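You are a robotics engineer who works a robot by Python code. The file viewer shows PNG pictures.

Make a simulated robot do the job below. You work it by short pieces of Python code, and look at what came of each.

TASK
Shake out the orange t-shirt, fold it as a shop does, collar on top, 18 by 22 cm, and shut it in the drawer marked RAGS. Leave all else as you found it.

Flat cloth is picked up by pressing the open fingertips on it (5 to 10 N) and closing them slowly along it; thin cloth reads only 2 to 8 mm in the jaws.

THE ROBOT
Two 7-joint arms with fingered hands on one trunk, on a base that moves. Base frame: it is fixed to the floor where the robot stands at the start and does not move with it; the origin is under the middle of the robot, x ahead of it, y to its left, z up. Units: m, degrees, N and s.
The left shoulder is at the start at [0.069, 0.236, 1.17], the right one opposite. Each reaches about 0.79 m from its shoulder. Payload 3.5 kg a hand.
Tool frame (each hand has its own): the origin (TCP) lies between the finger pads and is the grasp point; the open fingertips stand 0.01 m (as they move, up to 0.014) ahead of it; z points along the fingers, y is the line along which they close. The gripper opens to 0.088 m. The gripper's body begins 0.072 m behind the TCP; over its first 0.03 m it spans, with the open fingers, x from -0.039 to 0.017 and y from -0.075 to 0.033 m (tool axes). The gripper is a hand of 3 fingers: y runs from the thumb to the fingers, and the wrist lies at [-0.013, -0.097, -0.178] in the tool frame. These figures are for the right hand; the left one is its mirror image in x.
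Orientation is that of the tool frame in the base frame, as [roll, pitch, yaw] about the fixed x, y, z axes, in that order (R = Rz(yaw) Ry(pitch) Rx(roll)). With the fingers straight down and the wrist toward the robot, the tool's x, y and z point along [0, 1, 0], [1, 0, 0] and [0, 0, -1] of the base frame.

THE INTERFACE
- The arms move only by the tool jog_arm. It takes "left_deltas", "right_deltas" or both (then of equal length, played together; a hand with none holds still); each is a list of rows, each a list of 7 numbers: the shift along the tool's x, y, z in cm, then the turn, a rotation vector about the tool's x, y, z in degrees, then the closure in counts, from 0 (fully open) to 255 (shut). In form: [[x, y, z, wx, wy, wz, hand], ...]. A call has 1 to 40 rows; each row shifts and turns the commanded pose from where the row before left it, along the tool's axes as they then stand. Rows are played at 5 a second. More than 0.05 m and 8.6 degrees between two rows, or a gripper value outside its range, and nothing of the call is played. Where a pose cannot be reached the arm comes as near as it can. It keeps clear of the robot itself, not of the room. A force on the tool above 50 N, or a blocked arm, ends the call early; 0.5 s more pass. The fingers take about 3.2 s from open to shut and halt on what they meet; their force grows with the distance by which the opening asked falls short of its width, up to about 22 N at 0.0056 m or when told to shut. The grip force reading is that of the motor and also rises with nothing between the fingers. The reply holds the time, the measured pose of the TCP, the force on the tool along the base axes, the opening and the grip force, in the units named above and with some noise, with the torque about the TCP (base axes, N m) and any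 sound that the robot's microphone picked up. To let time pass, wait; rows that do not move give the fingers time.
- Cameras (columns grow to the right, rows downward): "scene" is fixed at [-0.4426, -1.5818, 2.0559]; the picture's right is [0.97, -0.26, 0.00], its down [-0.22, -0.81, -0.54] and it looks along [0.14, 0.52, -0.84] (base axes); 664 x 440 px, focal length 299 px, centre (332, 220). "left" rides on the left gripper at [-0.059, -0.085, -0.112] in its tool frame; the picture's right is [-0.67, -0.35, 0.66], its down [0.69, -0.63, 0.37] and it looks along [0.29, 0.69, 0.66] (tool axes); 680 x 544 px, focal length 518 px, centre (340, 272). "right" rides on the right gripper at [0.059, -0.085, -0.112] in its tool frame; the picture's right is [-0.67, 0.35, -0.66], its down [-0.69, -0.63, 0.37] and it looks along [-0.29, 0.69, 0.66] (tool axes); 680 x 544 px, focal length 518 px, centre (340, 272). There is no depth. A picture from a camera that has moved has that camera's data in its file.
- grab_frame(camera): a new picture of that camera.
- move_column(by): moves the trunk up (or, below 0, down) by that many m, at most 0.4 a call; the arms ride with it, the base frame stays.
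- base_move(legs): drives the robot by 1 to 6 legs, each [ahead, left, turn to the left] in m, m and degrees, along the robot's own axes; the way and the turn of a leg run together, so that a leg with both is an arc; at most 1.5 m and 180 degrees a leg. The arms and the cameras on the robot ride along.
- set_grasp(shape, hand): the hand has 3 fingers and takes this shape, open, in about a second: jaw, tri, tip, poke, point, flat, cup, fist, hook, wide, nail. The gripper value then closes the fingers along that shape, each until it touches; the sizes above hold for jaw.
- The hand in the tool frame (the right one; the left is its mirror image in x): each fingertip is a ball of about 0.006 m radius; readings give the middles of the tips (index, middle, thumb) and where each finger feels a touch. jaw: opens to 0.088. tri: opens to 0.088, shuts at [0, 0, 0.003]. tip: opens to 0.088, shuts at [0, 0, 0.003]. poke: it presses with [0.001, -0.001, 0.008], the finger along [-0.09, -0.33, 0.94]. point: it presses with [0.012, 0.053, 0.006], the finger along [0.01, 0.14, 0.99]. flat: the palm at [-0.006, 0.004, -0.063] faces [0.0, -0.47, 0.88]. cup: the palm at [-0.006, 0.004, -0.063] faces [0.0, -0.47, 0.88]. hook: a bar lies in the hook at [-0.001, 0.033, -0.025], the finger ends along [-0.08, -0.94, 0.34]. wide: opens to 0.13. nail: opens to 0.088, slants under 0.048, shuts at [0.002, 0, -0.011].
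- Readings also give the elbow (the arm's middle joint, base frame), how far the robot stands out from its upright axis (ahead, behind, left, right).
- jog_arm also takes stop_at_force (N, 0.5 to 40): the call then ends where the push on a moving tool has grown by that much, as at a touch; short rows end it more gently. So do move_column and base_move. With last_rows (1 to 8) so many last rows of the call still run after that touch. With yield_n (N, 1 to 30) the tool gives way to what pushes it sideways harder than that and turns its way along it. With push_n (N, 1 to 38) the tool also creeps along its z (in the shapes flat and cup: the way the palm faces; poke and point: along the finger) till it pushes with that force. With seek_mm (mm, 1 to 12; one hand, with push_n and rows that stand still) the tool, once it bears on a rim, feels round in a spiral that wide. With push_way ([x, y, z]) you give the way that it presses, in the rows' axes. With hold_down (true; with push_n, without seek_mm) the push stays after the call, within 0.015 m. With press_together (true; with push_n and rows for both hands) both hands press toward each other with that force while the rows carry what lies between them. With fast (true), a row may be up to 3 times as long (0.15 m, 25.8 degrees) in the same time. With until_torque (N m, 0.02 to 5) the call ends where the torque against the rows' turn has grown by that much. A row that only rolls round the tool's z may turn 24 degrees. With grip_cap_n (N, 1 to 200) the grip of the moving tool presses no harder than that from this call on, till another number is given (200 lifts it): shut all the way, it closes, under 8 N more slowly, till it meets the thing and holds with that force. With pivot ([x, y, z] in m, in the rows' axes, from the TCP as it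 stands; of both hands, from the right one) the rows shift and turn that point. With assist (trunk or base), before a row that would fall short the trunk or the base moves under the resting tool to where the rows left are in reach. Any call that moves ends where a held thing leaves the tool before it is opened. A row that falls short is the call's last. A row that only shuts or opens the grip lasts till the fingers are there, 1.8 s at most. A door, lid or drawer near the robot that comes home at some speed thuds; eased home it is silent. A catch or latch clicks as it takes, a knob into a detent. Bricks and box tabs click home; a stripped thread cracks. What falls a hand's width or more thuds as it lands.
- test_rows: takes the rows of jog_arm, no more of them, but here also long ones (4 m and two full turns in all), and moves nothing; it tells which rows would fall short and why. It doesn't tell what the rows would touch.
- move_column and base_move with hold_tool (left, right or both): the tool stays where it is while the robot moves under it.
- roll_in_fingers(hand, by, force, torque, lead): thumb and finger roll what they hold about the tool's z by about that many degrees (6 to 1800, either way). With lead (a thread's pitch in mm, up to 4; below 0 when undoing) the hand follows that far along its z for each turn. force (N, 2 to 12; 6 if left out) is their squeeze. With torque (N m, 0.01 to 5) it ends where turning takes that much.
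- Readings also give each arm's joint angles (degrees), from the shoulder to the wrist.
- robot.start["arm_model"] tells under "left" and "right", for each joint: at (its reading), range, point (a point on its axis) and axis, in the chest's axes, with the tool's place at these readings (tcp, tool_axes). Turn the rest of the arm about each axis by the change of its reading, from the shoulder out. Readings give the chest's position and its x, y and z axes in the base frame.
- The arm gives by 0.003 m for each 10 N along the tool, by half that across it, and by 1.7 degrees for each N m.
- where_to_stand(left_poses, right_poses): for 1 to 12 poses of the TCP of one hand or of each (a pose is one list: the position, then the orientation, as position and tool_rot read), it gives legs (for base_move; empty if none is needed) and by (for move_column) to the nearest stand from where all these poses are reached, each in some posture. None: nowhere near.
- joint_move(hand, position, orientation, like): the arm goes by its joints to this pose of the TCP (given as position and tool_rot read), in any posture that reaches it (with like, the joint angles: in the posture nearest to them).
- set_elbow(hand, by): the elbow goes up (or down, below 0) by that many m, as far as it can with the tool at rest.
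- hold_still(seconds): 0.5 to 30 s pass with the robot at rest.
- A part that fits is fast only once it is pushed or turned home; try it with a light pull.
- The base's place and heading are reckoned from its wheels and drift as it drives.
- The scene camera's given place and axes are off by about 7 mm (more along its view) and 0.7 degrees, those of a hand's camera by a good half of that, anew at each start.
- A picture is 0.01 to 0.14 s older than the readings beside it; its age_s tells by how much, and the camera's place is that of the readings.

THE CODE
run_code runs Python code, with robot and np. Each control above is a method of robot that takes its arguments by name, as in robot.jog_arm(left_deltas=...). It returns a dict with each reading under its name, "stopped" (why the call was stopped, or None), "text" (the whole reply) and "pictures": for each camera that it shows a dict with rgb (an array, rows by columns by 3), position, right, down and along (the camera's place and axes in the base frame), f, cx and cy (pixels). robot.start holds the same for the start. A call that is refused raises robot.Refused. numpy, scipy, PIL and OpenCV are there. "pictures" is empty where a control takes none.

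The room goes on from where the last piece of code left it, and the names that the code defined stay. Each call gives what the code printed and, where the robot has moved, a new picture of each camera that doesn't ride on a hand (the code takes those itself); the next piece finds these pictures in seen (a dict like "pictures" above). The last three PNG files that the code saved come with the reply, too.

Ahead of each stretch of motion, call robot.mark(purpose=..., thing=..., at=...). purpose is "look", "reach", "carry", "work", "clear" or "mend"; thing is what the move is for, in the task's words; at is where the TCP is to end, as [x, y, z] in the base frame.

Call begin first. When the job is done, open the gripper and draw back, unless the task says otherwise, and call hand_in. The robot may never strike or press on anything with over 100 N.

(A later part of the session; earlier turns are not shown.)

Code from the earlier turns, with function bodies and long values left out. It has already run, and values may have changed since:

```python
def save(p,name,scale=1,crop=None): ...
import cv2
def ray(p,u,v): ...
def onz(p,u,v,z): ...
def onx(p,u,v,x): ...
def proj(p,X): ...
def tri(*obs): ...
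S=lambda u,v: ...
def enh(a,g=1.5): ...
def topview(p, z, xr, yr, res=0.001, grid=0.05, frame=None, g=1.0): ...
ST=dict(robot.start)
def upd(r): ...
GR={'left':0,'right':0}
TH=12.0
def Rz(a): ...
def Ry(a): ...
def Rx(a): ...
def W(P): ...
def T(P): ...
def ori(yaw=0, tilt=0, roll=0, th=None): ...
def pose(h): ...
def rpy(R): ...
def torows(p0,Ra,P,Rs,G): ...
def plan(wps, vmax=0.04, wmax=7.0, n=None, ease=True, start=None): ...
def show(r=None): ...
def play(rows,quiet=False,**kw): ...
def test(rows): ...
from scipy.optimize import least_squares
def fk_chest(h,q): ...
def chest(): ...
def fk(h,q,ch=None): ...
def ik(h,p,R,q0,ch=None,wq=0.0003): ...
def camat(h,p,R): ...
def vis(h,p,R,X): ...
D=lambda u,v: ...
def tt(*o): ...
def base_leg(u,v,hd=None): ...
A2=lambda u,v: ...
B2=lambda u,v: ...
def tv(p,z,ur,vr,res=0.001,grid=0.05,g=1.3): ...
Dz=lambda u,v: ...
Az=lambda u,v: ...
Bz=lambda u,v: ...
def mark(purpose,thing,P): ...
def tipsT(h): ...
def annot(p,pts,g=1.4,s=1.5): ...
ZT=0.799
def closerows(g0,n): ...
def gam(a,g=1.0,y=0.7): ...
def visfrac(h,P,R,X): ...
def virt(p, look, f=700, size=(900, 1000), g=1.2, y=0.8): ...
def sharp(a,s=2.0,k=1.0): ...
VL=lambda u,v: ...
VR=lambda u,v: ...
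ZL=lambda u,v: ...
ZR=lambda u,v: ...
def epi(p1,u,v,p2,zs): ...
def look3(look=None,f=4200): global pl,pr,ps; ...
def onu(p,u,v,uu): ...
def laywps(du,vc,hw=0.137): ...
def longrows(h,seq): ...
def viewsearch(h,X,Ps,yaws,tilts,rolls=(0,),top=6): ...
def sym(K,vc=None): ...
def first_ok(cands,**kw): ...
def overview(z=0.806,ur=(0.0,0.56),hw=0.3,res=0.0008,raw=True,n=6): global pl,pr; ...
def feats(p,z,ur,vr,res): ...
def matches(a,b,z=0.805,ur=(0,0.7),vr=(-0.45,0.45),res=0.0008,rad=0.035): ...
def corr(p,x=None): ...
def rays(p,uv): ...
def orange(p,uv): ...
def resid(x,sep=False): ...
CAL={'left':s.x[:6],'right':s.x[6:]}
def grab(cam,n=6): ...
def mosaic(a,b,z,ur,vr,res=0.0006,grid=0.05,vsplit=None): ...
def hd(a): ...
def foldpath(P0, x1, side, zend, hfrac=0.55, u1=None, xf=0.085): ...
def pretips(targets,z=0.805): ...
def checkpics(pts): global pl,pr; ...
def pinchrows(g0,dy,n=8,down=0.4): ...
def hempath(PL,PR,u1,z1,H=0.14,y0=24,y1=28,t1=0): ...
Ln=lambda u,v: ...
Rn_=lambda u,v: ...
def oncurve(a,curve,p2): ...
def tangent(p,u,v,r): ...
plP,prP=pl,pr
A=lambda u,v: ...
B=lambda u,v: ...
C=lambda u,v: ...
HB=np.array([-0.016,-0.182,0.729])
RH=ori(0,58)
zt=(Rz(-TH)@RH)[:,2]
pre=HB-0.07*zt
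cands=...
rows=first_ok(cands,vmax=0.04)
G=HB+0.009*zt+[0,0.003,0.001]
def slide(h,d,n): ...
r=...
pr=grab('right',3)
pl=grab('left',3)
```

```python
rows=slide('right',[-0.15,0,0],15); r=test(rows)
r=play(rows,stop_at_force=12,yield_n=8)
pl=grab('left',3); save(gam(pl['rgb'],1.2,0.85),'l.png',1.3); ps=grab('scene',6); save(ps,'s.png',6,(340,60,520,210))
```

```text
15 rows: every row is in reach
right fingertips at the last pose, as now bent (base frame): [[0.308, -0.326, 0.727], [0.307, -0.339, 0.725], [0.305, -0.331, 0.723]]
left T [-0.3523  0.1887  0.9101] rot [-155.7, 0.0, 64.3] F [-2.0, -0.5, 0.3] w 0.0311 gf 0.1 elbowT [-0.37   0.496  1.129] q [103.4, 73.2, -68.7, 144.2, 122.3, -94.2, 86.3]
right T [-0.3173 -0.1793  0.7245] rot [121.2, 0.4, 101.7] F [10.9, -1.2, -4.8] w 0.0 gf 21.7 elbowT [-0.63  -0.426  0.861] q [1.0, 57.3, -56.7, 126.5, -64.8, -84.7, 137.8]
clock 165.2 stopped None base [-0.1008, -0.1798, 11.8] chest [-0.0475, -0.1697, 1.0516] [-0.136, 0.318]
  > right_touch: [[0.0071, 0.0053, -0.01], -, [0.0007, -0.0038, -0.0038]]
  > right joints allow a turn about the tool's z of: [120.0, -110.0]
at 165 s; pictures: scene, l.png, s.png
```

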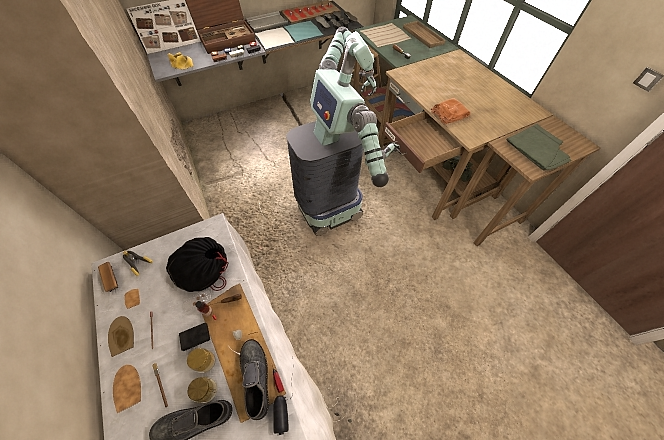

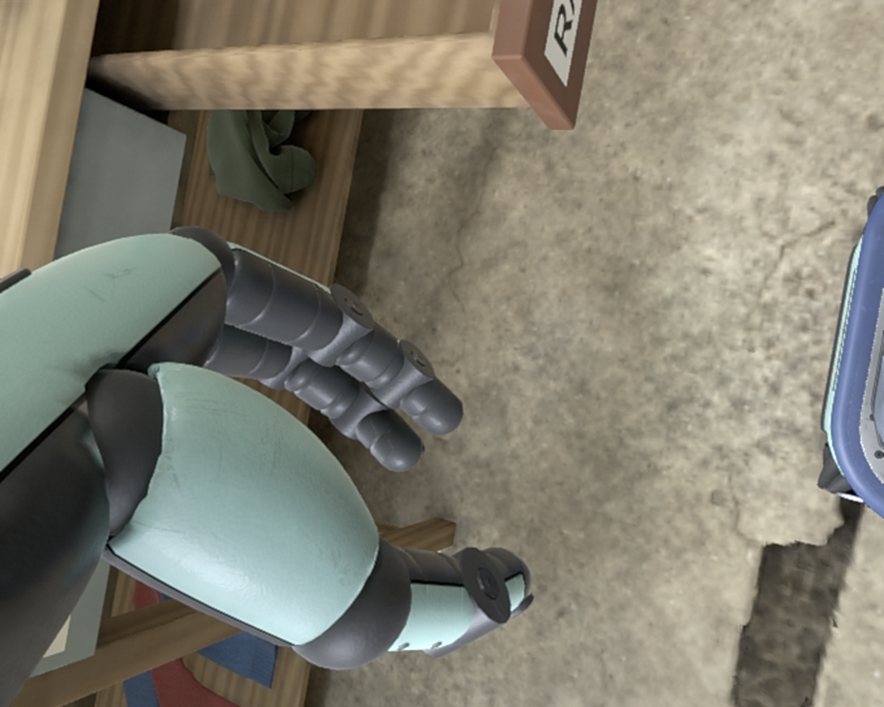

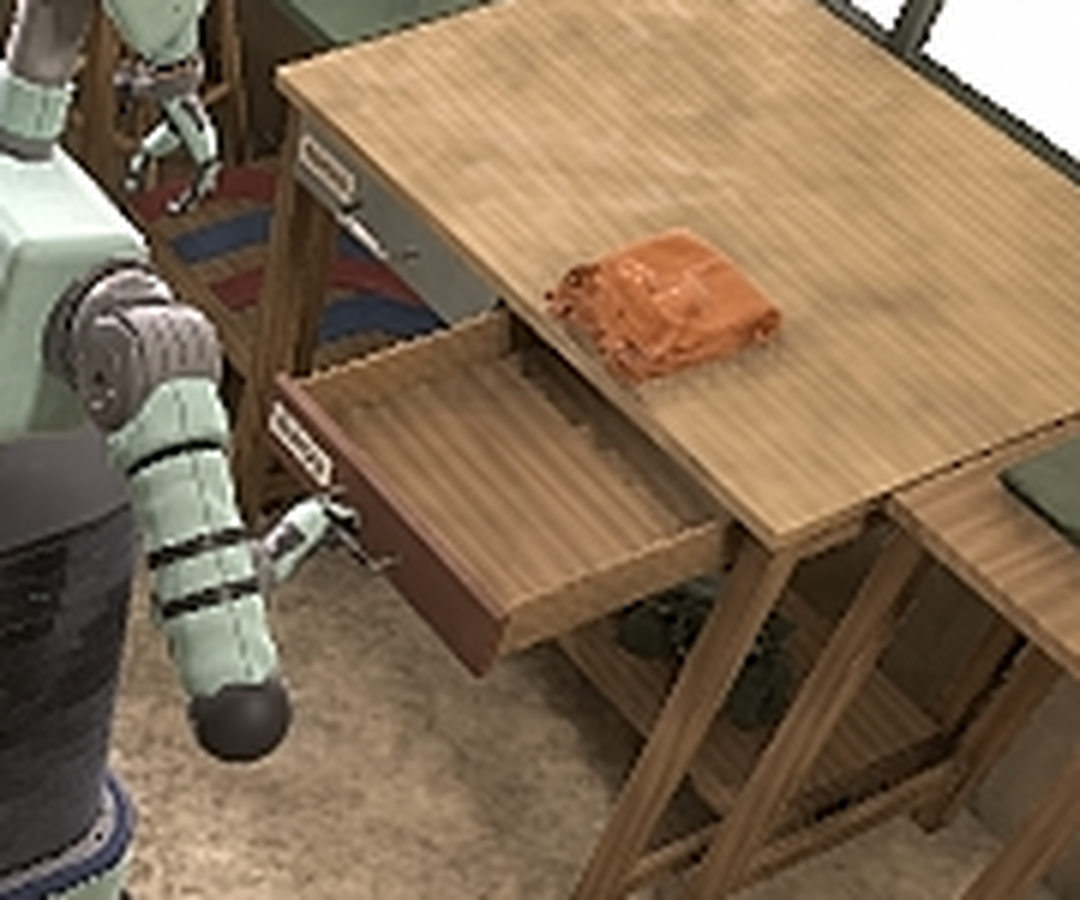

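```python
im=np.ascontiguousarray(cv2.resize(ps['rgb'].astype(np.uint8)[60:240,270:420],None,fx=6,fy=6,interpolation=cv2.INTER_CUBIC))
bx=T([*ST['robot x, y, heading'][:2],0]); bias=np.array([-0.014,-0.018,0])
for z,(x0,x1),c in((0.76,(-0.25,0.17),(0,255,255)),(0.3,(-0.2,0.17),(0,255,0))):
    P=W(bx+bias+np.array([[x1,.17,z],[x1,-.17,z],[x0,-.17,z],[x0,.17,z]])); uv=(proj(ps,P)+0.5-[270,60])*6
    cv2.polylines(im,[uv.astype(np.int32)],True,c,1,cv2.LINE_AA)
save(im,'s.png')
for bu in(-0.52,-0.535,-0.55):
    d=bx-np.array([bu,-0.118,0])
    Lp=np.array([0.221,-0.068,0.81])+d; Rp=np.array([0.217,-0.168,0.81])+d
    r=robot.where_to_stand(left_poses=[W(Lp).tolist()+rpy(ori(-22))],right_poses=[W(Rp).tolist()+rpy(ori(22))]); print(bu,r['text'])
    print(ik('left',W(Lp),ori(-22),np.array([64.,18,-41,50,60,-63,28])))
print(fk('left',ST['left_joint angles'])[2][1],T(fk('left',ST['left_joint angles'])[2][1])-bx)
```

```text
-0.52 legs: [[0.075, 0.0, 0.0]]
by: -0.1
(array([ 84.3,  19. , -36.2,  45.3,  63.9, -72.8,  31.6]), 0.0, 0.0, array([0.245, 0.13 , 0.965]))
-0.535 legs: [[0.15, 0.0, 0.0]]
by: 0.0
(array([ 88.5,  16.1, -35.9,  34.3,  64.7, -67.9,  24.9]), 0.0, 0.0, array([0.253, 0.11 , 0.983]))
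-0.55 legs: [[0.15, 0.0, 0.0]]
by: 0.0
(array([ 97.1,  10.2, -35.2,  12. ,  68.1, -58.3,  10.7]), 0.0013, 0.3, array([0.262, 0.067, 1.02 ]))
[-0.03776397  0.07297169  1.05987825] [0.11421273 0.23414209 1.05987825]
at 165 s; pictures: scene, s.png
```

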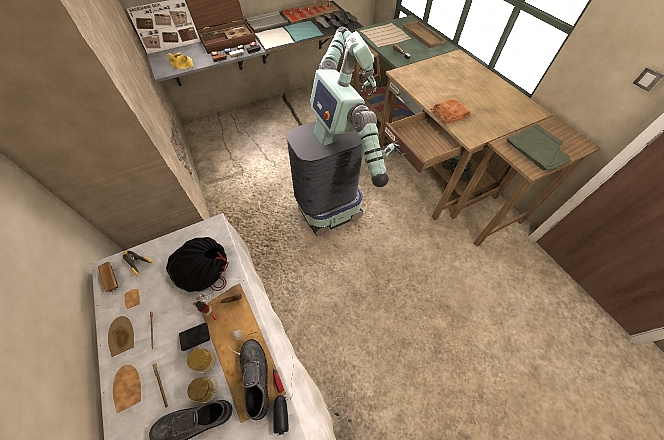

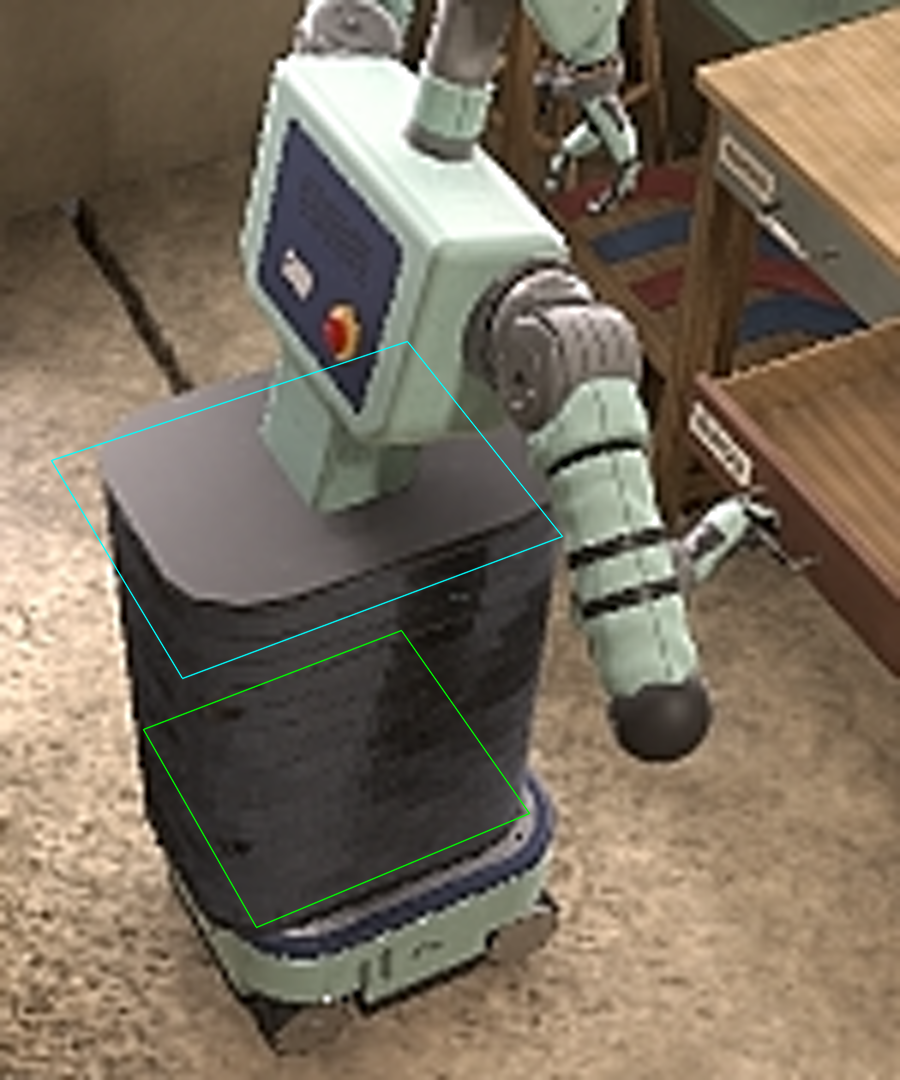

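```python
# calibrate the scene camera on known points first
ps=grab('scene',10); ps['h']='scene'
Sx=lambda u,v:(340+u/6-0.5,60+v/6-0.5)
known=[([0.012,-0.436,ZT],Sx(778,540)),([0.012,0.488,ZT],Sx(277,72)),([0.021-0.309,-0.388,0.685],Sx(478,677)),([0.021-0.309,0.028,0.774],Sx(275,381)),([0.021-0.309,-0.388,0.774],Sx(497,622)),([0.72,-0.436,ZT],(552.6,114.9)),([0.72,0.488,ZT],(459.1,48.9))]
f=lambda x:np.r_[np.concatenate([proj(corr(ps,x),W(P))-np.array(uv) for P,uv in known])/0.6,x/np.array([.7,.7,.7,7,7,12])]
s=least_squares(f,np.zeros(6)); print(s.x.round(2),s.fun[:14].round(1)); CAL['scene']=s.x; cs=corr(ps)
Sb=lambda u,v:(cs,270+u/6-0.5,60+v/6-0.5)
for z in(0.74,0.77,0.80,0.83):
    print(z,[(T(onz(*Sb(*q),z))-bx)[:2].round(3).tolist() for q in[(270,603),(520,520),(140,412),(270,368),(108,490),(160,575),(550,505)]])
```

```text
[  0.45  -0.06  -0.    -7.44   4.22 -17.17] [ 0.  -0.7  0.1  0.1 -0.5  2.3 -1.5 -1.4  0.3  0.5  0.2 -0.7  1.   0.2]
0.74 [[-0.141, -0.096], [0.145, -0.107], [-0.146, 0.233], [0.014, 0.234], [-0.225, 0.133], [-0.225, -0.009], [0.184, -0.102]]
0.77 [[-0.152, -0.124], [0.127, -0.134], [-0.157, 0.198], [-0.0, 0.199], [-0.234, 0.1], [-0.235, -0.038], [0.166, -0.129]]
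0.8 [[-0.164, -0.151], [0.11, -0.161], [-0.168, 0.163], [-0.015, 0.165], [-0.243, 0.068], [-0.244, -0.067], [0.147, -0.156]]
0.83 [[-0.175, -0.178], [0.092, -0.189], [-0.179, 0.128], [-0.03, 0.13], [-0.253, 0.035], [-0.253, -0.097], [0.129, -0.184]]
at 165 s; pictures: none, as the robot has not moved
```

```python
PH=T(pose('right')[0]); RHn=pose('right')[1]
mark('clear','handle of the drawer marked RAGS',PH-0.04*zt)
cands=[]
for a in (0,1,2):
    rw=[(W(PH-0.035*zt),RHn,165),(W(PH-0.04*zt+[0.0,0,0.055]),ori(6,[50,40,55][a]),160),(W([[-0.27,-0.25,-0.24][a],-0.15,0.86]),ori(16,[25,15,30][a]),150),(W([-0.18,-0.09,0.95]),ori(24,0),140),(W([-0.12,-0.035,1.03]),ori(24,-6),130)]
    PL=T(pose('left')[0])
    lw=[(W(PL+[0.01,0,0]),ori(-38,-24),160),(W(PL+[0.05,0,0.01]),ori(-36,-22),155),(W([-0.23,0.17,0.955]),ori(-31,-16),150),(W([-0.16,0.155,1.0]),ori(-26,-9),140),(W([-0.12,0.145,1.03]),ori(-24,-6),130)]
    cands.append({'right':rw,'left':lw})
g=GR['right']; GR['right']=165
rows=first_ok(cands,vmax=0.04); GR['right']=g
if rows:
    r=play({'right_deltas':[[0,0,0,0,0,0,165]]},quiet=True)
    r=play(rows)
    mark('reach','orange t-shirt',[-0.12,-0.035,0.90])
    r=upd(robot.move_column(by=-0.125)); show(r); print(ST['stands out'],ST['chest axes'])
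    ps=grab('scene',8); save(ps,'s.png',6,(270,60,450,240))
    overview(0.70,(-0.35,0.3),0.33,0.001)
```

```text
0 16 right hand would fall short: row 4, 5, 6, 7, 8, 9, 10, 11, 12, 13, 14, 15, 16 (row 4: joint 4 at its end (1 is at the shoulder); short by 0.025 m and 5.0 degrees; another posture of the arm reaches the last pose; with assist the robot looks for a place from which the rows are in reach)

1 17 right hand would fall short: row 4, 5, 6, 7, 8, 9, 10, 11, 12, 13, 14, 15, 16, 17 (row 4: joint 4 at its end (1 is at the shoulder); short by 0.009 m and 3.0 degrees; another posture of the arm reaches the last pose; with assist the robot looks for a place from which the rows are in reach)

2 17 right hand would fall short: row 4, 5, 6, 7, 8, 9, 10, 11, 12, 13, 14, 15, 16, 17 (row 4: joint 4 at its end (1 is at the shoulder); short by 0.019 m and 3.0 degrees; another posture of the arm reaches the last pose; with assist the robot looks for a place from which the rows are in reach)
at 165 s; pictures: scene
```

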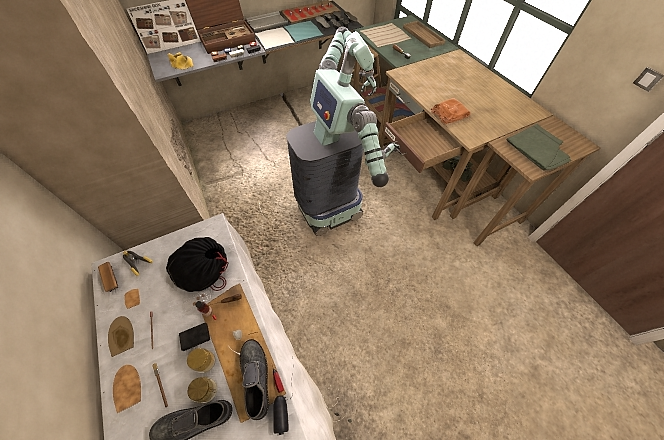

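```python
cands=[]
for dv,yw in((0,0),(-0.03,12),(-0.06,22),(-0.08,30)):
    rw=[(W(PH+[-0.026,0,0.012]),RHn,165),(W([-0.335,-0.179+dv*0.6,0.80]),ori(yw*0.6,56),165),(W([-0.26,-0.179+dv,0.83]),ori(yw,48),160),(W([-0.17,-0.15+dv,0.89]),ori(max(yw,18),24),145),(W([-0.11,-0.035,1.03]),ori(24,-4),130)]
    lw=[(W(PL+[0.01,0,0]),ori(-38,-24),160),(W(PL+[0.05,0,0.01]),ori(-36,-22),155),(W([-0.24,0.17,0.95]),ori(-31,-17),150),(W([-0.18,0.16,0.985]),ori(-27,-11),140),(W([-0.11,0.145,1.03]),ori(-24,-4),130)]
    cands.append({'right':rw,'left':lw})
g=GR['right']; GR['right']=165
rows=first_ok(cands,vmax=0.04); GR['right']=g
if rows:
    mark('clear','handle of the drawer marked RAGS',[-0.11,-0.035,1.03])
    r=play({'right_deltas':[[0,0,0,0,0,0,165]]},quiet=True)
    r=play(rows)
    mark('reach','orange t-shirt',[-0.11,-0.035,0.905])
    r=upd(robot.move_column(by=-0.125)); show(r); print(ST['stands out'],ST['chest axes'])
    ps=grab('scene',8); save(ps,'s.png',6,(270,60,450,240))
    pl=grab('left'); pr=grab('right'); save(gam(pl['rgb'],1.2,0.85),'l.png',1.3); save(gam(pr['rgb'],1.2,0.85),'r.png',1.3)
```

```text
0 17 right hand would fall short: row 4, 5, 6, 7, 8, 9, 10, 11, 12, 13, 14, 15, 16, 17 (row 4: joint 4 at its end (1 is at the shoulder); short by 0.01 m and 1.0 degrees; another posture of the arm reaches the last pose; with assist the robot looks for a place from which the rows are in reach)

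1 16 right hand would fall short: row 5, 6, 7, 8, 9, 10, 11, 12, 13, 14, 15, 16 (row 5: joint 4 at its end (1 is at the shoulder); short by 0.042 m and 5.0 degrees; another posture of the arm reaches the last pose; with assist the robot looks for a place from which the rows are in reach)

2 17 every row is in reach

left T [-0.111   0.1466  1.0309] rot [-176.1, 0.2, 77.9] F [0.0, -0.2, 0.8] w 0.0416 gf 0.1 elbowT [-0.326  0.434  1.143] q [109.7, 59.2, -63.7, 97.6, 112.5, -93.8, 69.5]
right T [-0.117  -0.0345  1.0318] rot [-175.9, 0.0, 126.3] F [-1.1, -1.6, 1.4] w 0.0423 gf 0.1 elbowT [-0.323 -0.324  1.138] q [108.5, 58.7, -61.4, 98.8, 112.6, -96.4, 71.5]
clock 172.5 stopped None base [-0.1008, -0.1798, 11.8] chest [-0.049, -0.1692, 1.0524] [-0.137, 0.318]
  > left joints allow a turn about the tool's z of: [90.0, -100.0]
  > right joints allow a turn about the tool's z of: [100.0, -90.0]
left T [-0.113   0.1465  0.9092] rot [-176.3, 0.0, 78.1] F [0.8, 1.1, -1.1] w 0.0416 gf 0.1 elbowT [-0.28   0.451  1.008] q [131.3, 68.5, -64.1, 109.8, 121.9, -101.6, 81.6]
right T [-0.1187 -0.0345  0.9096] rot [-176.3, 0.0, 126.3] F [1.0, -2.9, 1.8] w 0.0423 gf 0.0 elbowT [-0.28  -0.341  1.009] q [131.8, 68.6, -64.1, 110.8, 122.4, -101.7, 82.5]
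clock 174.6 stopped None base [-0.1008, -0.1798, 11.8] chest [0.0177, -0.1548, 0.8986] [-0.012, 0.443]
[0.64, 0.26, 0.46, 0.46] [[0.8507, 0.1817, -0.4933], [-0.2089, 0.9779, 0.0], [0.4824, 0.1031, 0.8699]]
at 175 s; pictures: scene, s.png, l.png, r.png
```

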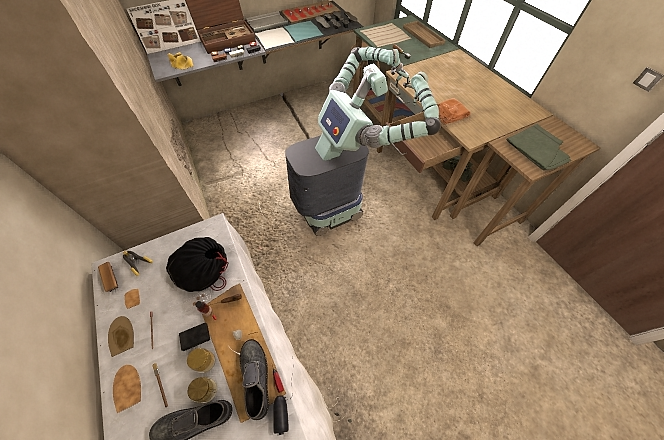

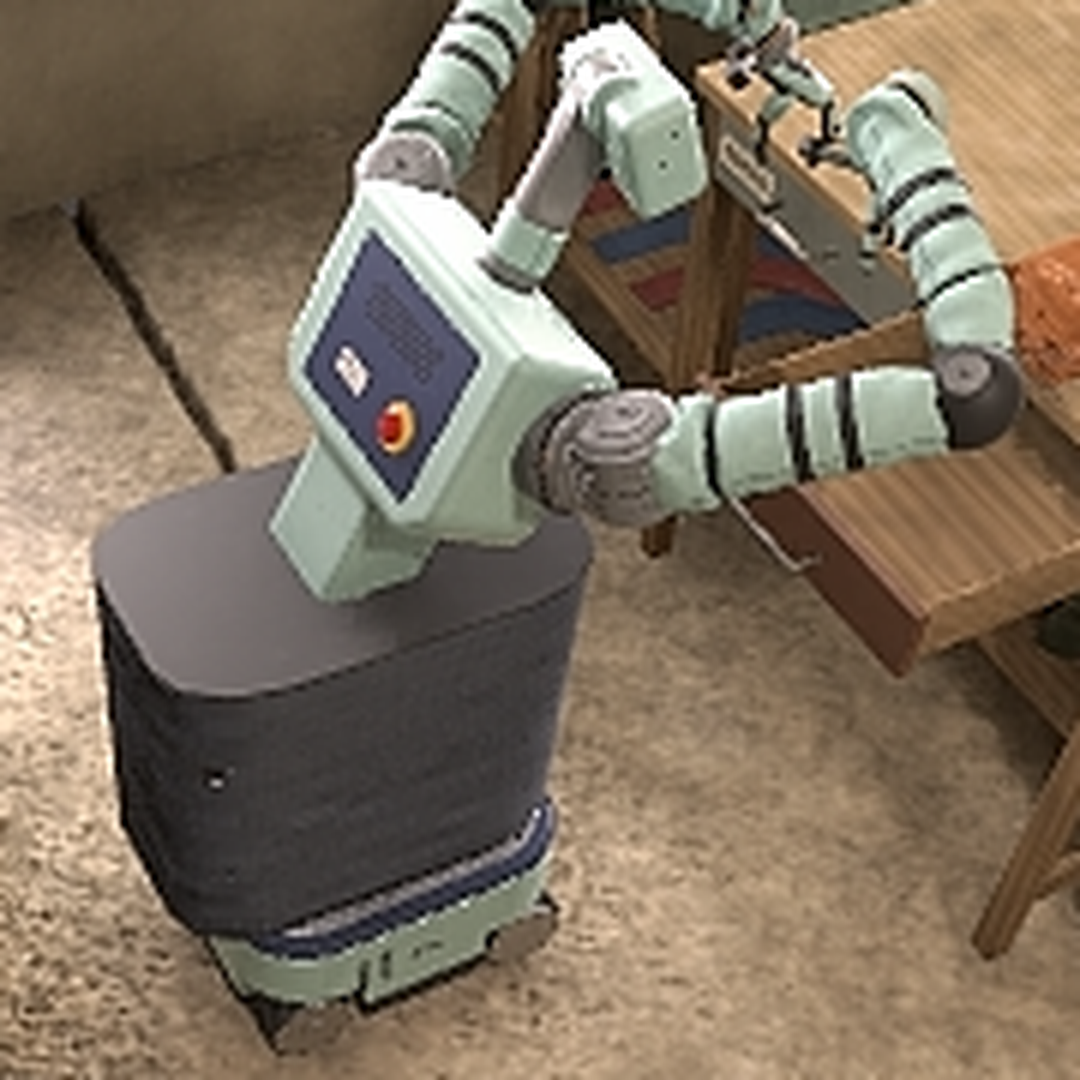

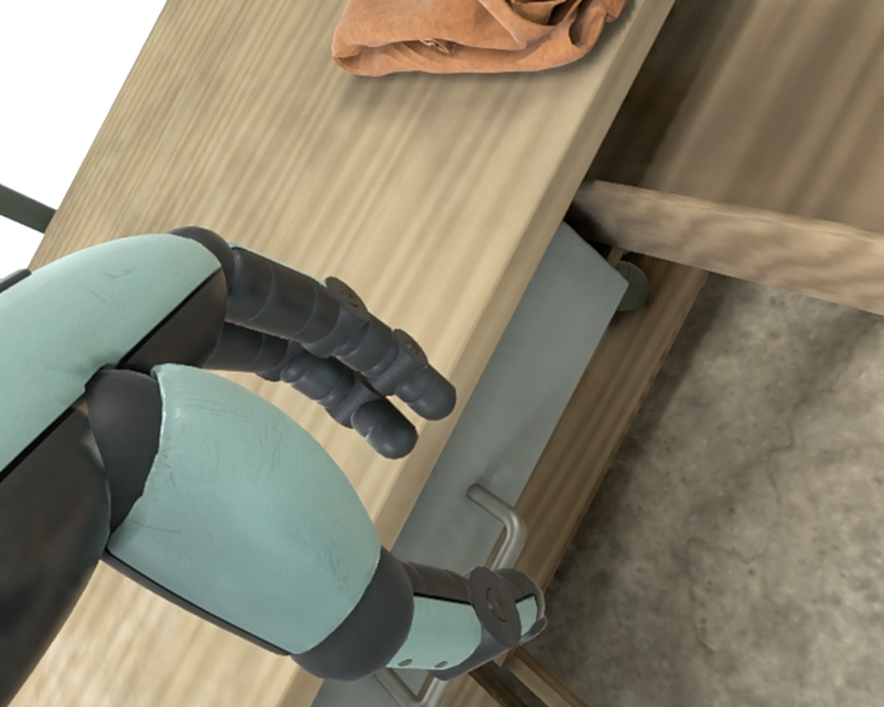

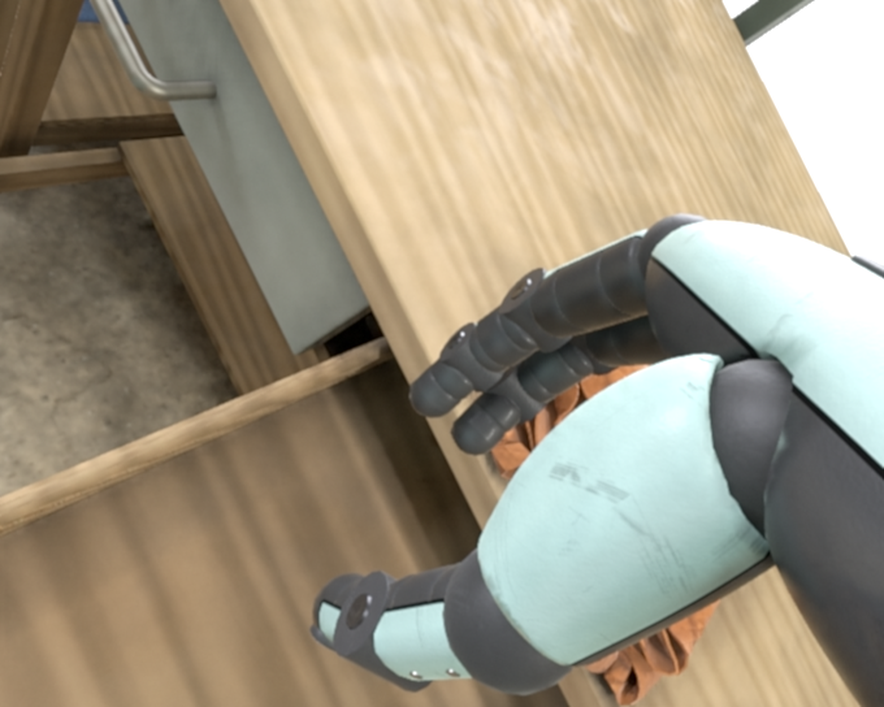

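```python
cs=ps
for z in(0.66,0.69,0.72):
    print(z,[(T(onz(*Sb(*q),z))-bx)[:2].round(3).tolist() for q in[(260,695),(545,595),(140,505),(290,462),(95,560),(150,660),(593,555),(585,525)]])
print('shoulder',T(fk('left',ST['left_joint angles'])[2][1])-bx)
def virtual_test(bu,bv,Ls,Rs):
    d=bx-np.array([bu,bv,0])
    return robot.test_rows(left_deltas=longrows('left',[(np.array(p)+d,R) for p,R in Ls]),right_deltas=longrows('right',[(np.array(p)+d,R) for p,R in Rs]))['text'].split('left fingertips')[0]
def symT(K,vc): return [([u,vc+v,z],ori(-y,t)) for u,v,z,y,t in K],[([u,vc-v,z],ori(y,t)) for u,v,z,y,t in K]
pick=[(0.221,0.052,0.87,22,0),(0.221,0.052,0.81,22,-2),(0.15,0.055,0.97,22,0),(0.06,0.055,1.04,22,0)]
lay=[(0.0,0.055,1.05,22,0),(-0.03,0.055,0.98,22,0),(-0.035,0.055,0.90,22,0),(-0.13,0.055,0.79,24,0),(-0.2,0.055,0.735,28,-6),(-0.22,0.055,0.72,30,-8)]
for bu in(-0.575,-0.59,-0.605):
    print(bu,virtual_test(bu,-0.12,*symT(pick+lay,-0.12)))
    print(ik('left',W(np.array([0.221,-0.068,0.81])+bx-[bu,-0.12,0]),ori(-22),np.array([100.,18,-41,50,70,-63,28])))
print(-0.69,virtual_test(-0.69,-0.12,*symT(lay,-0.12)))
```

```text
0.66 [[-0.175, -0.158], [0.155, -0.169], [-0.176, 0.153], [0.002, 0.14], [-0.252, 0.097], [-0.256, -0.063], [0.231, -0.141], [0.247, -0.098]]
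0.69 [[-0.184, -0.183], [0.139, -0.194], [-0.185, 0.122], [-0.011, 0.109], [-0.26, 0.067], [-0.264, -0.089], [0.213, -0.166], [0.228, -0.124]]
0.72 [[-0.194, -0.207], [0.122, -0.218], [-0.195, 0.09], [-0.025, 0.078], [-0.268, 0.037], [-0.272, -0.116], [0.194, -0.191], [0.21, -0.15]]
shoulder [0.18143548 0.23265932 0.90114856]
-0.575 left hand would fall short: row 8, 9, 10 (row 8: joint 4 at its end (1 is at the shoulder); short by 0.006 m and 0.0 degrees; the last pose is in reach with the trunk moved by 0.1 m; with assist the robot looks for a place from which the rows are in reach)
right hand would fall short: row 8, 9, 10 (row 8: joint 4 at its end (1 is at the shoulder); short by 0.006 m and 0.0 degrees; the last pose is in reach with the trunk moved by 0.1 m; with assist the robot looks for a place from which the rows are in reach)

(array([112.1,  30.5, -39.1,  51.6,  81.1, -92.5,  42.7]), 0.0, 0.0, array([0.322, 0.161, 0.887]))
-0.59 left hand would fall short: row 9, 10 (row 9: joint 4 at its end (1 is at the shoulder); short by 0.075 m and 6.0 degrees; the last pose is in reach with the trunk moved by 0.1 m; with assist the robot looks for a place from which the rows are in reach)
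right hand would fall short: row 9, 10 (row 9: joint 4 at its end (1 is at the shoulder); short by 0.075 m and 6.0 degrees; the last pose is in reach with the trunk moved by 0.1 m; with assist the robot looks for a place from which the rows are in reach)

(array([114.7,  27.6, -38.1,  42.7,  79.3, -89.3,  36.8]), 0.0, 0.0, array([0.326, 0.143, 0.897]))
-0.605 left hand would fall short: row 1, 9, 10 (row 1: the arm is stretched; short by 0.005 m and 0.0 degrees; the last pose is in reach with the trunk moved by 0.05 m; with assist the robot looks for a place from which the rows are in reach)
right hand would fall short: row 1, 9, 10 (row 1: the arm is stretched; short by 0.005 m and 0.0 degrees; the last pose is in reach with the trunk moved by 0.05 m; with assist the robot looks for a place from which the rows are in reach)

(array([118.7,  23.7, -37. ,  30.3,  77.5, -84.4,  28.9]), 0.0, 0.0, array([0.329, 0.118, 0.915]))
-0.69 every row is in reach
at 175 s; pictures: scene
```

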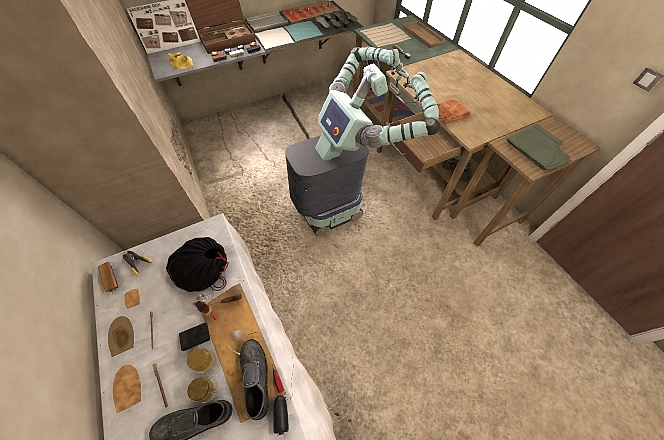

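```python
leg=base_leg(-0.585,-0.118); print(leg)
mark('reach','orange t-shirt',[-0.014,-0.207,0.91])
r=upd(robot.base_move(legs=[leg])); show(r); bx=T([*ST['robot x, y, heading'][:2],0]); print(bx)
rows=first_ok([sym([(0.10,0.075,0.935,24,-6,125),(0.17,0.065,0.925,22,-5,120)],-0.118)],vmax=0.04)
if rows and not r['stopped']:
    mark('reach','orange t-shirt',[0.17,-0.183,0.925])
    r=play(rows); overview(0.818,(0.05,0.36),0.16,0.0005)
```

```text
[0.1048, -0.1726, 0.2]
left T [-0.0082 -0.0259  0.9065] rot [-176.3, 0.1, 78.0] F [-1.1, 1.0, 0.7] w 0.0416 gf 0.0 elbowT [-0.176  0.279  1.006] q [130.9, 68.6, -64.0, 110.0, 121.5, -101.3, 81.5]
right T [-0.0139 -0.2072  0.9076] rot [-176.1, -0.1, 126.2] F [0.1, 0.1, 0.1] w 0.0423 gf 0.0 elbowT [-0.177 -0.514  1.008] q [131.5, 68.6, -64.1, 110.8, 122.2, -101.5, 82.4]
clock 176.8 stopped None base [0.0382, -0.326, 12.1] chest [0.1555, -0.3016, 0.8985] [-0.012, 0.443]
[-0.58391827 -0.11715672  0.        ]
0 6 every row is in reach

left T [ 0.1703 -0.0529  0.9256] rot [-174.7, 0.0, 80.1] F [0.6, -1.1, 1.3] w 0.0448 gf 0.0 elbowT [-0.121  0.139  0.999] q [133.1, 39.7, -63.0, 49.2, 113.0, -101.1, 49.1]
right T [ 0.1703 -0.1826  0.9254] rot [-174.8, -0.1, 124.3] F [-1.4, -1.3, 1.8] w 0.0455 gf 0.0 elbowT [-0.121 -0.376  0.998] q [132.9, 39.9, -62.7, 49.5, 113.0, -100.9, 48.8]
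clock 178.4 stopped None base [0.0382, -0.326, 12.1] chest [0.1566, -0.3014, 0.8983] [-0.012, 0.443]
  > left joints allow a turn about the tool's z of: [30.0, -60.0]
  > right joints allow a turn about the tool's z of: [60.0, -30.0]
at 178 s; pictures: scene, t.png, l.png, r.png
```

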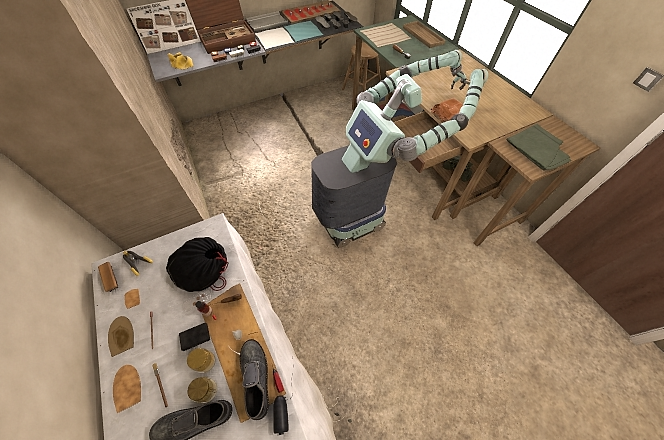

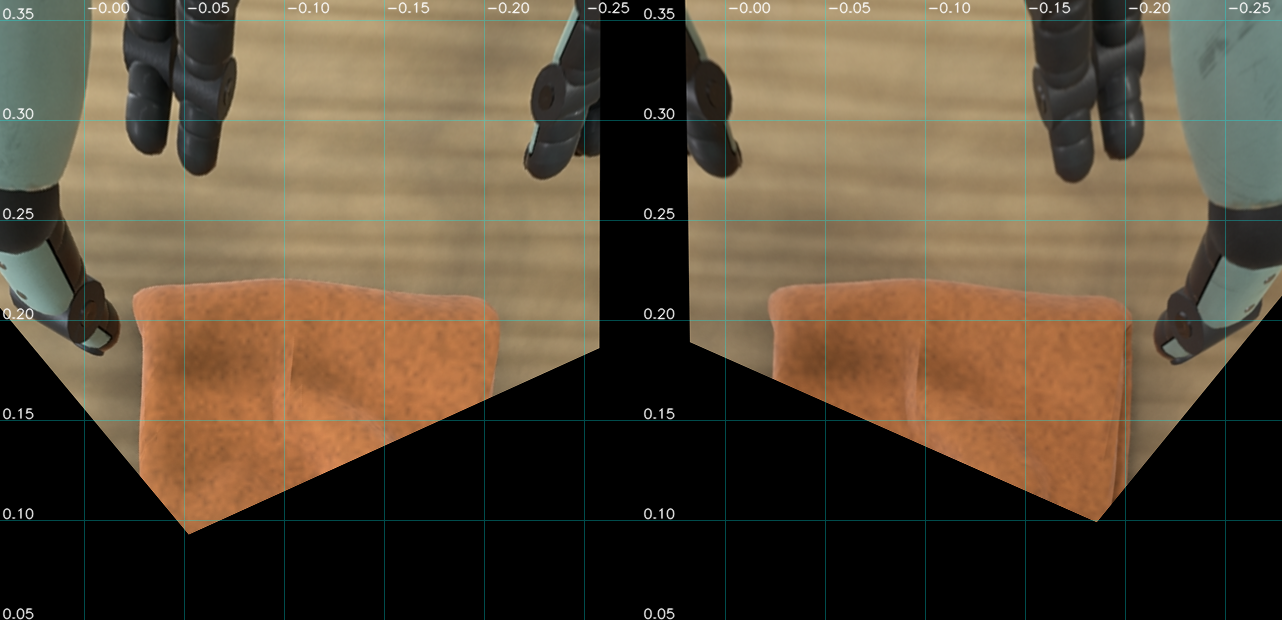

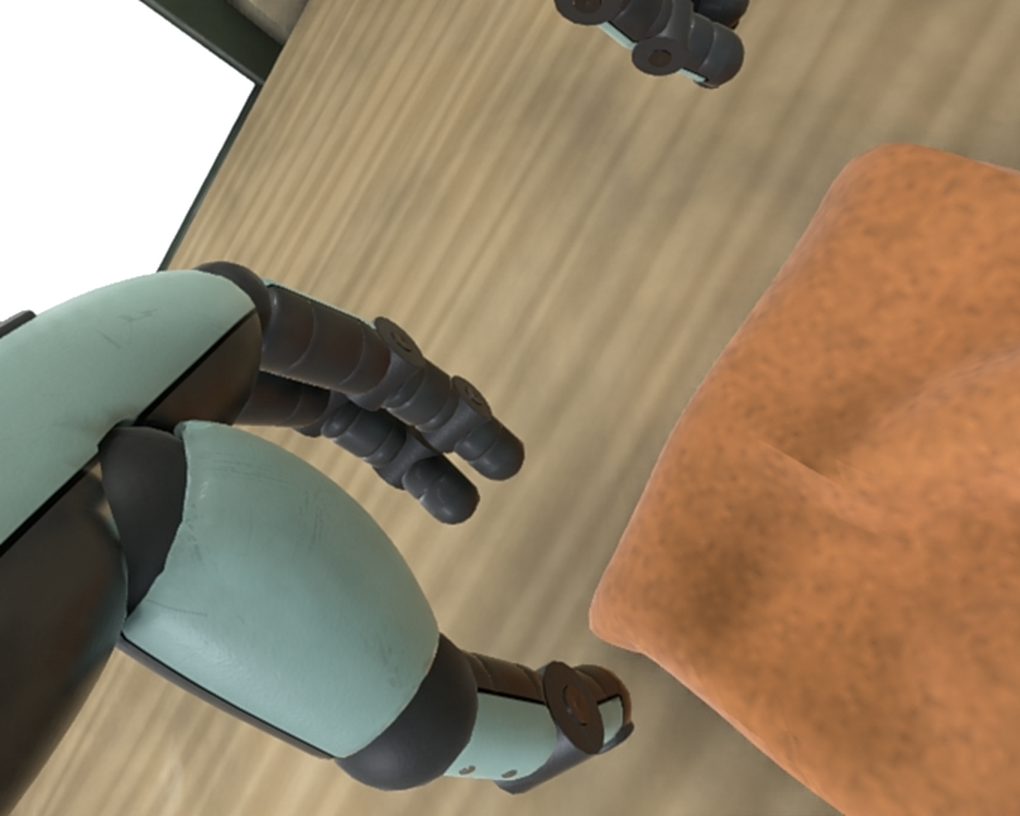

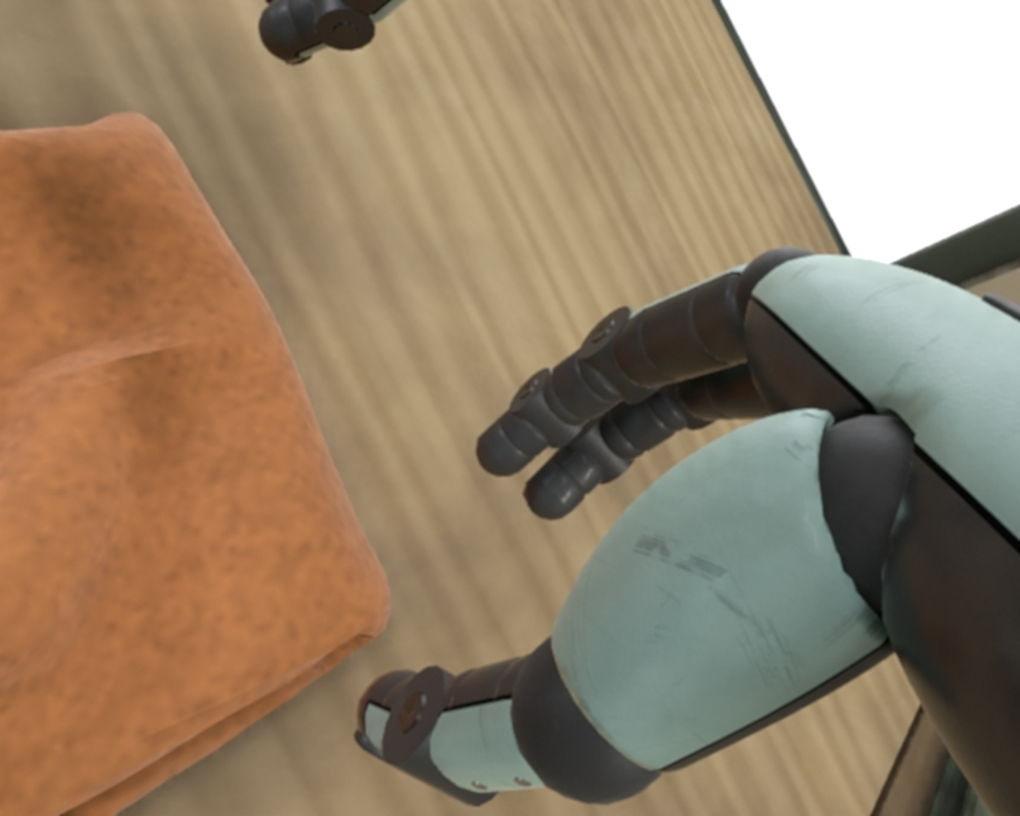

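```python
print('back edge now',[T(onz(pl,u/1.5,v/1.5,ZT)).round(3) for u,v in[(262,87),(160,270)]],'before',[T(onz(plP,u/1.5,v/1.5,ZT)).round(3) for u,v in[(12,0),(0,62)]])
PLk=np.array([0.213,-0.065,0.818]); PRk=np.array([0.207,-0.166,0.818]); RLk=ori(-22,-4); RRk=ori(22,-4)
rows=first_ok([{'left':[(W(PLk+[-0.004,0.002,0.045]),RLk,120),(W(PLk),RLk,120)],'right':[(W(PRk+[-0.004,-0.002,0.045]),RRk,120),(W(PRk),RRk,120)]}],vmax=0.02)
if rows:
    mark('reach','orange t-shirt',PRk)
    r=play(rows)
    checkpics([])
```

```text
back edge now [array([ 0.711, -0.197,  0.799]), array([ 0.723, -0.031,  0.799])] before [array([ 0.711, -0.28 ,  0.799]), array([ 0.713, -0.229,  0.799])]
0 8 every row is in reach

left T [ 0.2146 -0.0661  0.818 ] rot [-176.2, 0.0, 80.1] F [0.2, -0.2, 1.9] w 0.0455 gf 0.1 elbowT [-0.106  0.122  0.941] q [123.3, 33.9, -63.3, 43.6, 101.1, -85.0, 39.9]
right T [ 0.2079 -0.1671  0.8173] rot [-176.2, 0.2, 123.7] F [-1.5, -1.4, 4.3] w 0.0458 gf 0.1 elbowT [-0.106 -0.365  0.94 ] q [122.8, 35.2, -63.7, 47.6, 100.7, -85.5, 42.9]
clock 181.2 stopped None base [0.0382, -0.326, 12.1] chest [0.1567, -0.3015, 0.8982] [-0.012, 0.443]
  > left joints allow a turn about the tool's z of: [20.0, -40.0]
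  > right joints allow a turn about the tool's z of: [40.0, -30.0]
at 181 s; pictures: scene, l.png, r.png
```

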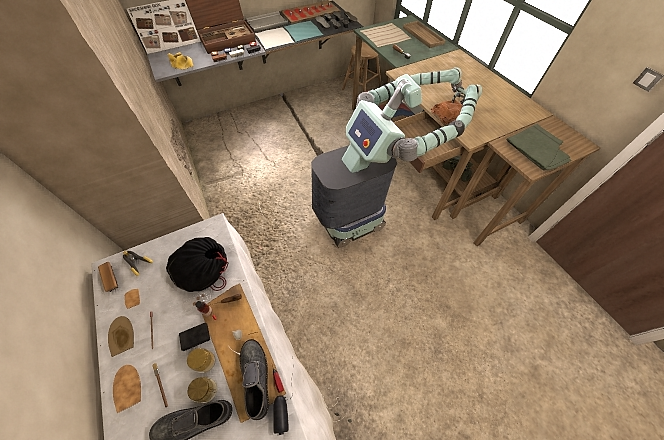

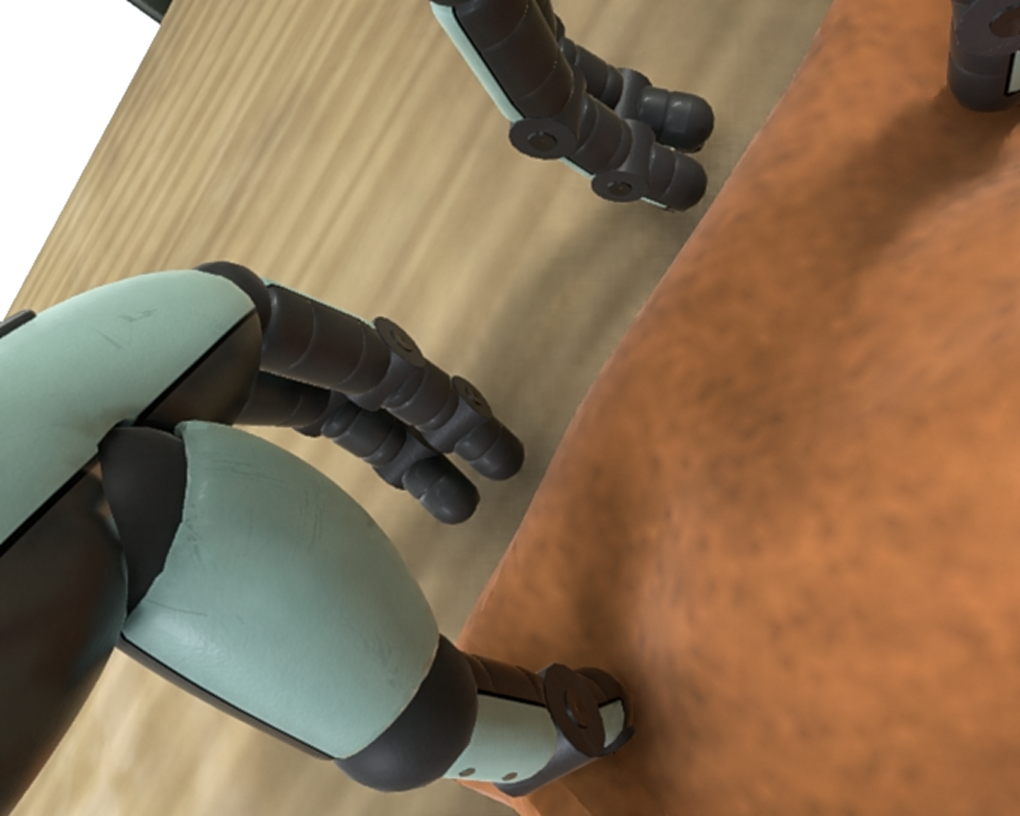

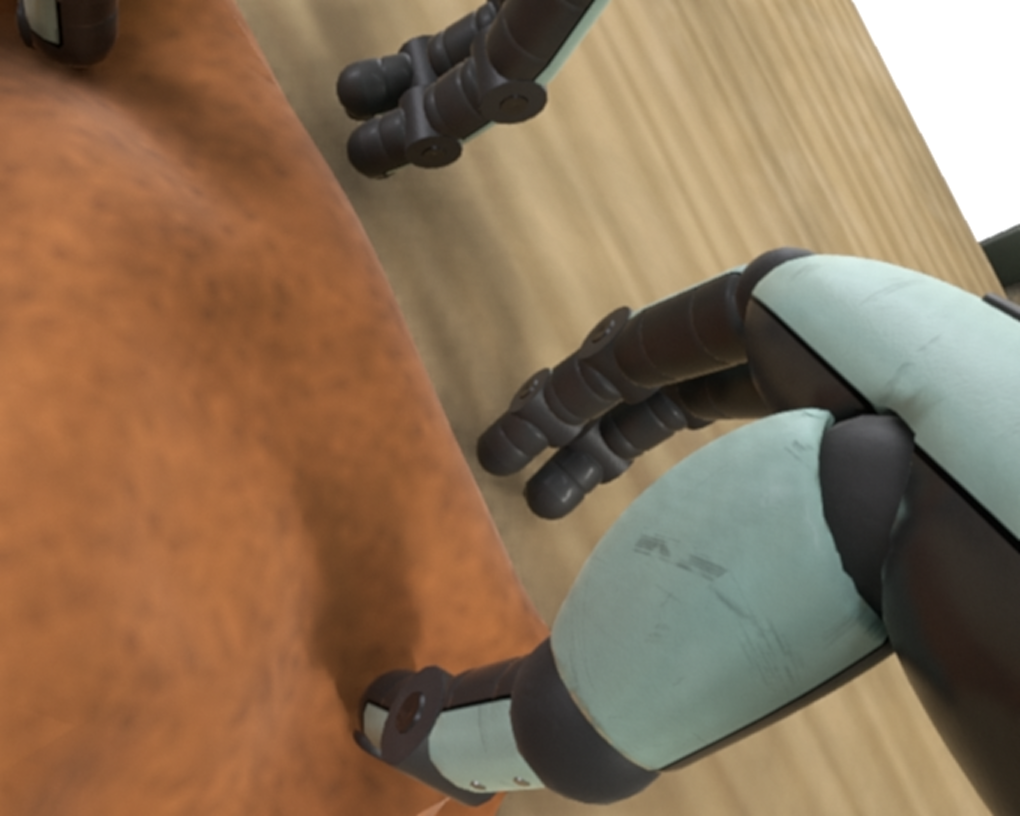

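```python
mark('reach','orange t-shirt',PRk-0.017*hd(22)-[0,0,0.006])
r=play({'right_deltas':pinchrows(120,-1.7,10),'left_deltas':pinchrows(120,-1.7,10)},push_n=5)
checkpics([])
```

```text
left T [ 0.1975 -0.0608  0.8139] rot [-176.4, 0.1, 80.0] F [1.4, -2.2, 4.7] w 0.0095 gf 21.3 elbowT [-0.107  0.15   0.936] q [121.1, 38.8, -63.6, 54.2, 100.8, -85.7, 45.7]
right T [ 0.1908 -0.1733  0.8153] rot [-176.3, 0.1, 123.7] F [1.0, 0.1, 4.0] w 0.0073 gf 22.5 elbowT [-0.108 -0.39   0.937] q [121.0, 39.8, -64.0, 57.1, 100.6, -86.5, 48.3]
clock 184.9 stopped None base [0.0382, -0.326, 12.1] chest [0.1556, -0.3019, 0.8986] [-0.012, 0.443]
  > left_mean force: [2.51, -1.32, 4.69]
  > right_mean force: [0.56, 0.25, 3.68]
  > left joints allow a turn about the tool's z of: [30.0, -60.0]
  > right joints allow a turn about the tool's z of: [60.0, -40.0]
at 185 s; pictures: scene, l.png, r.png
```

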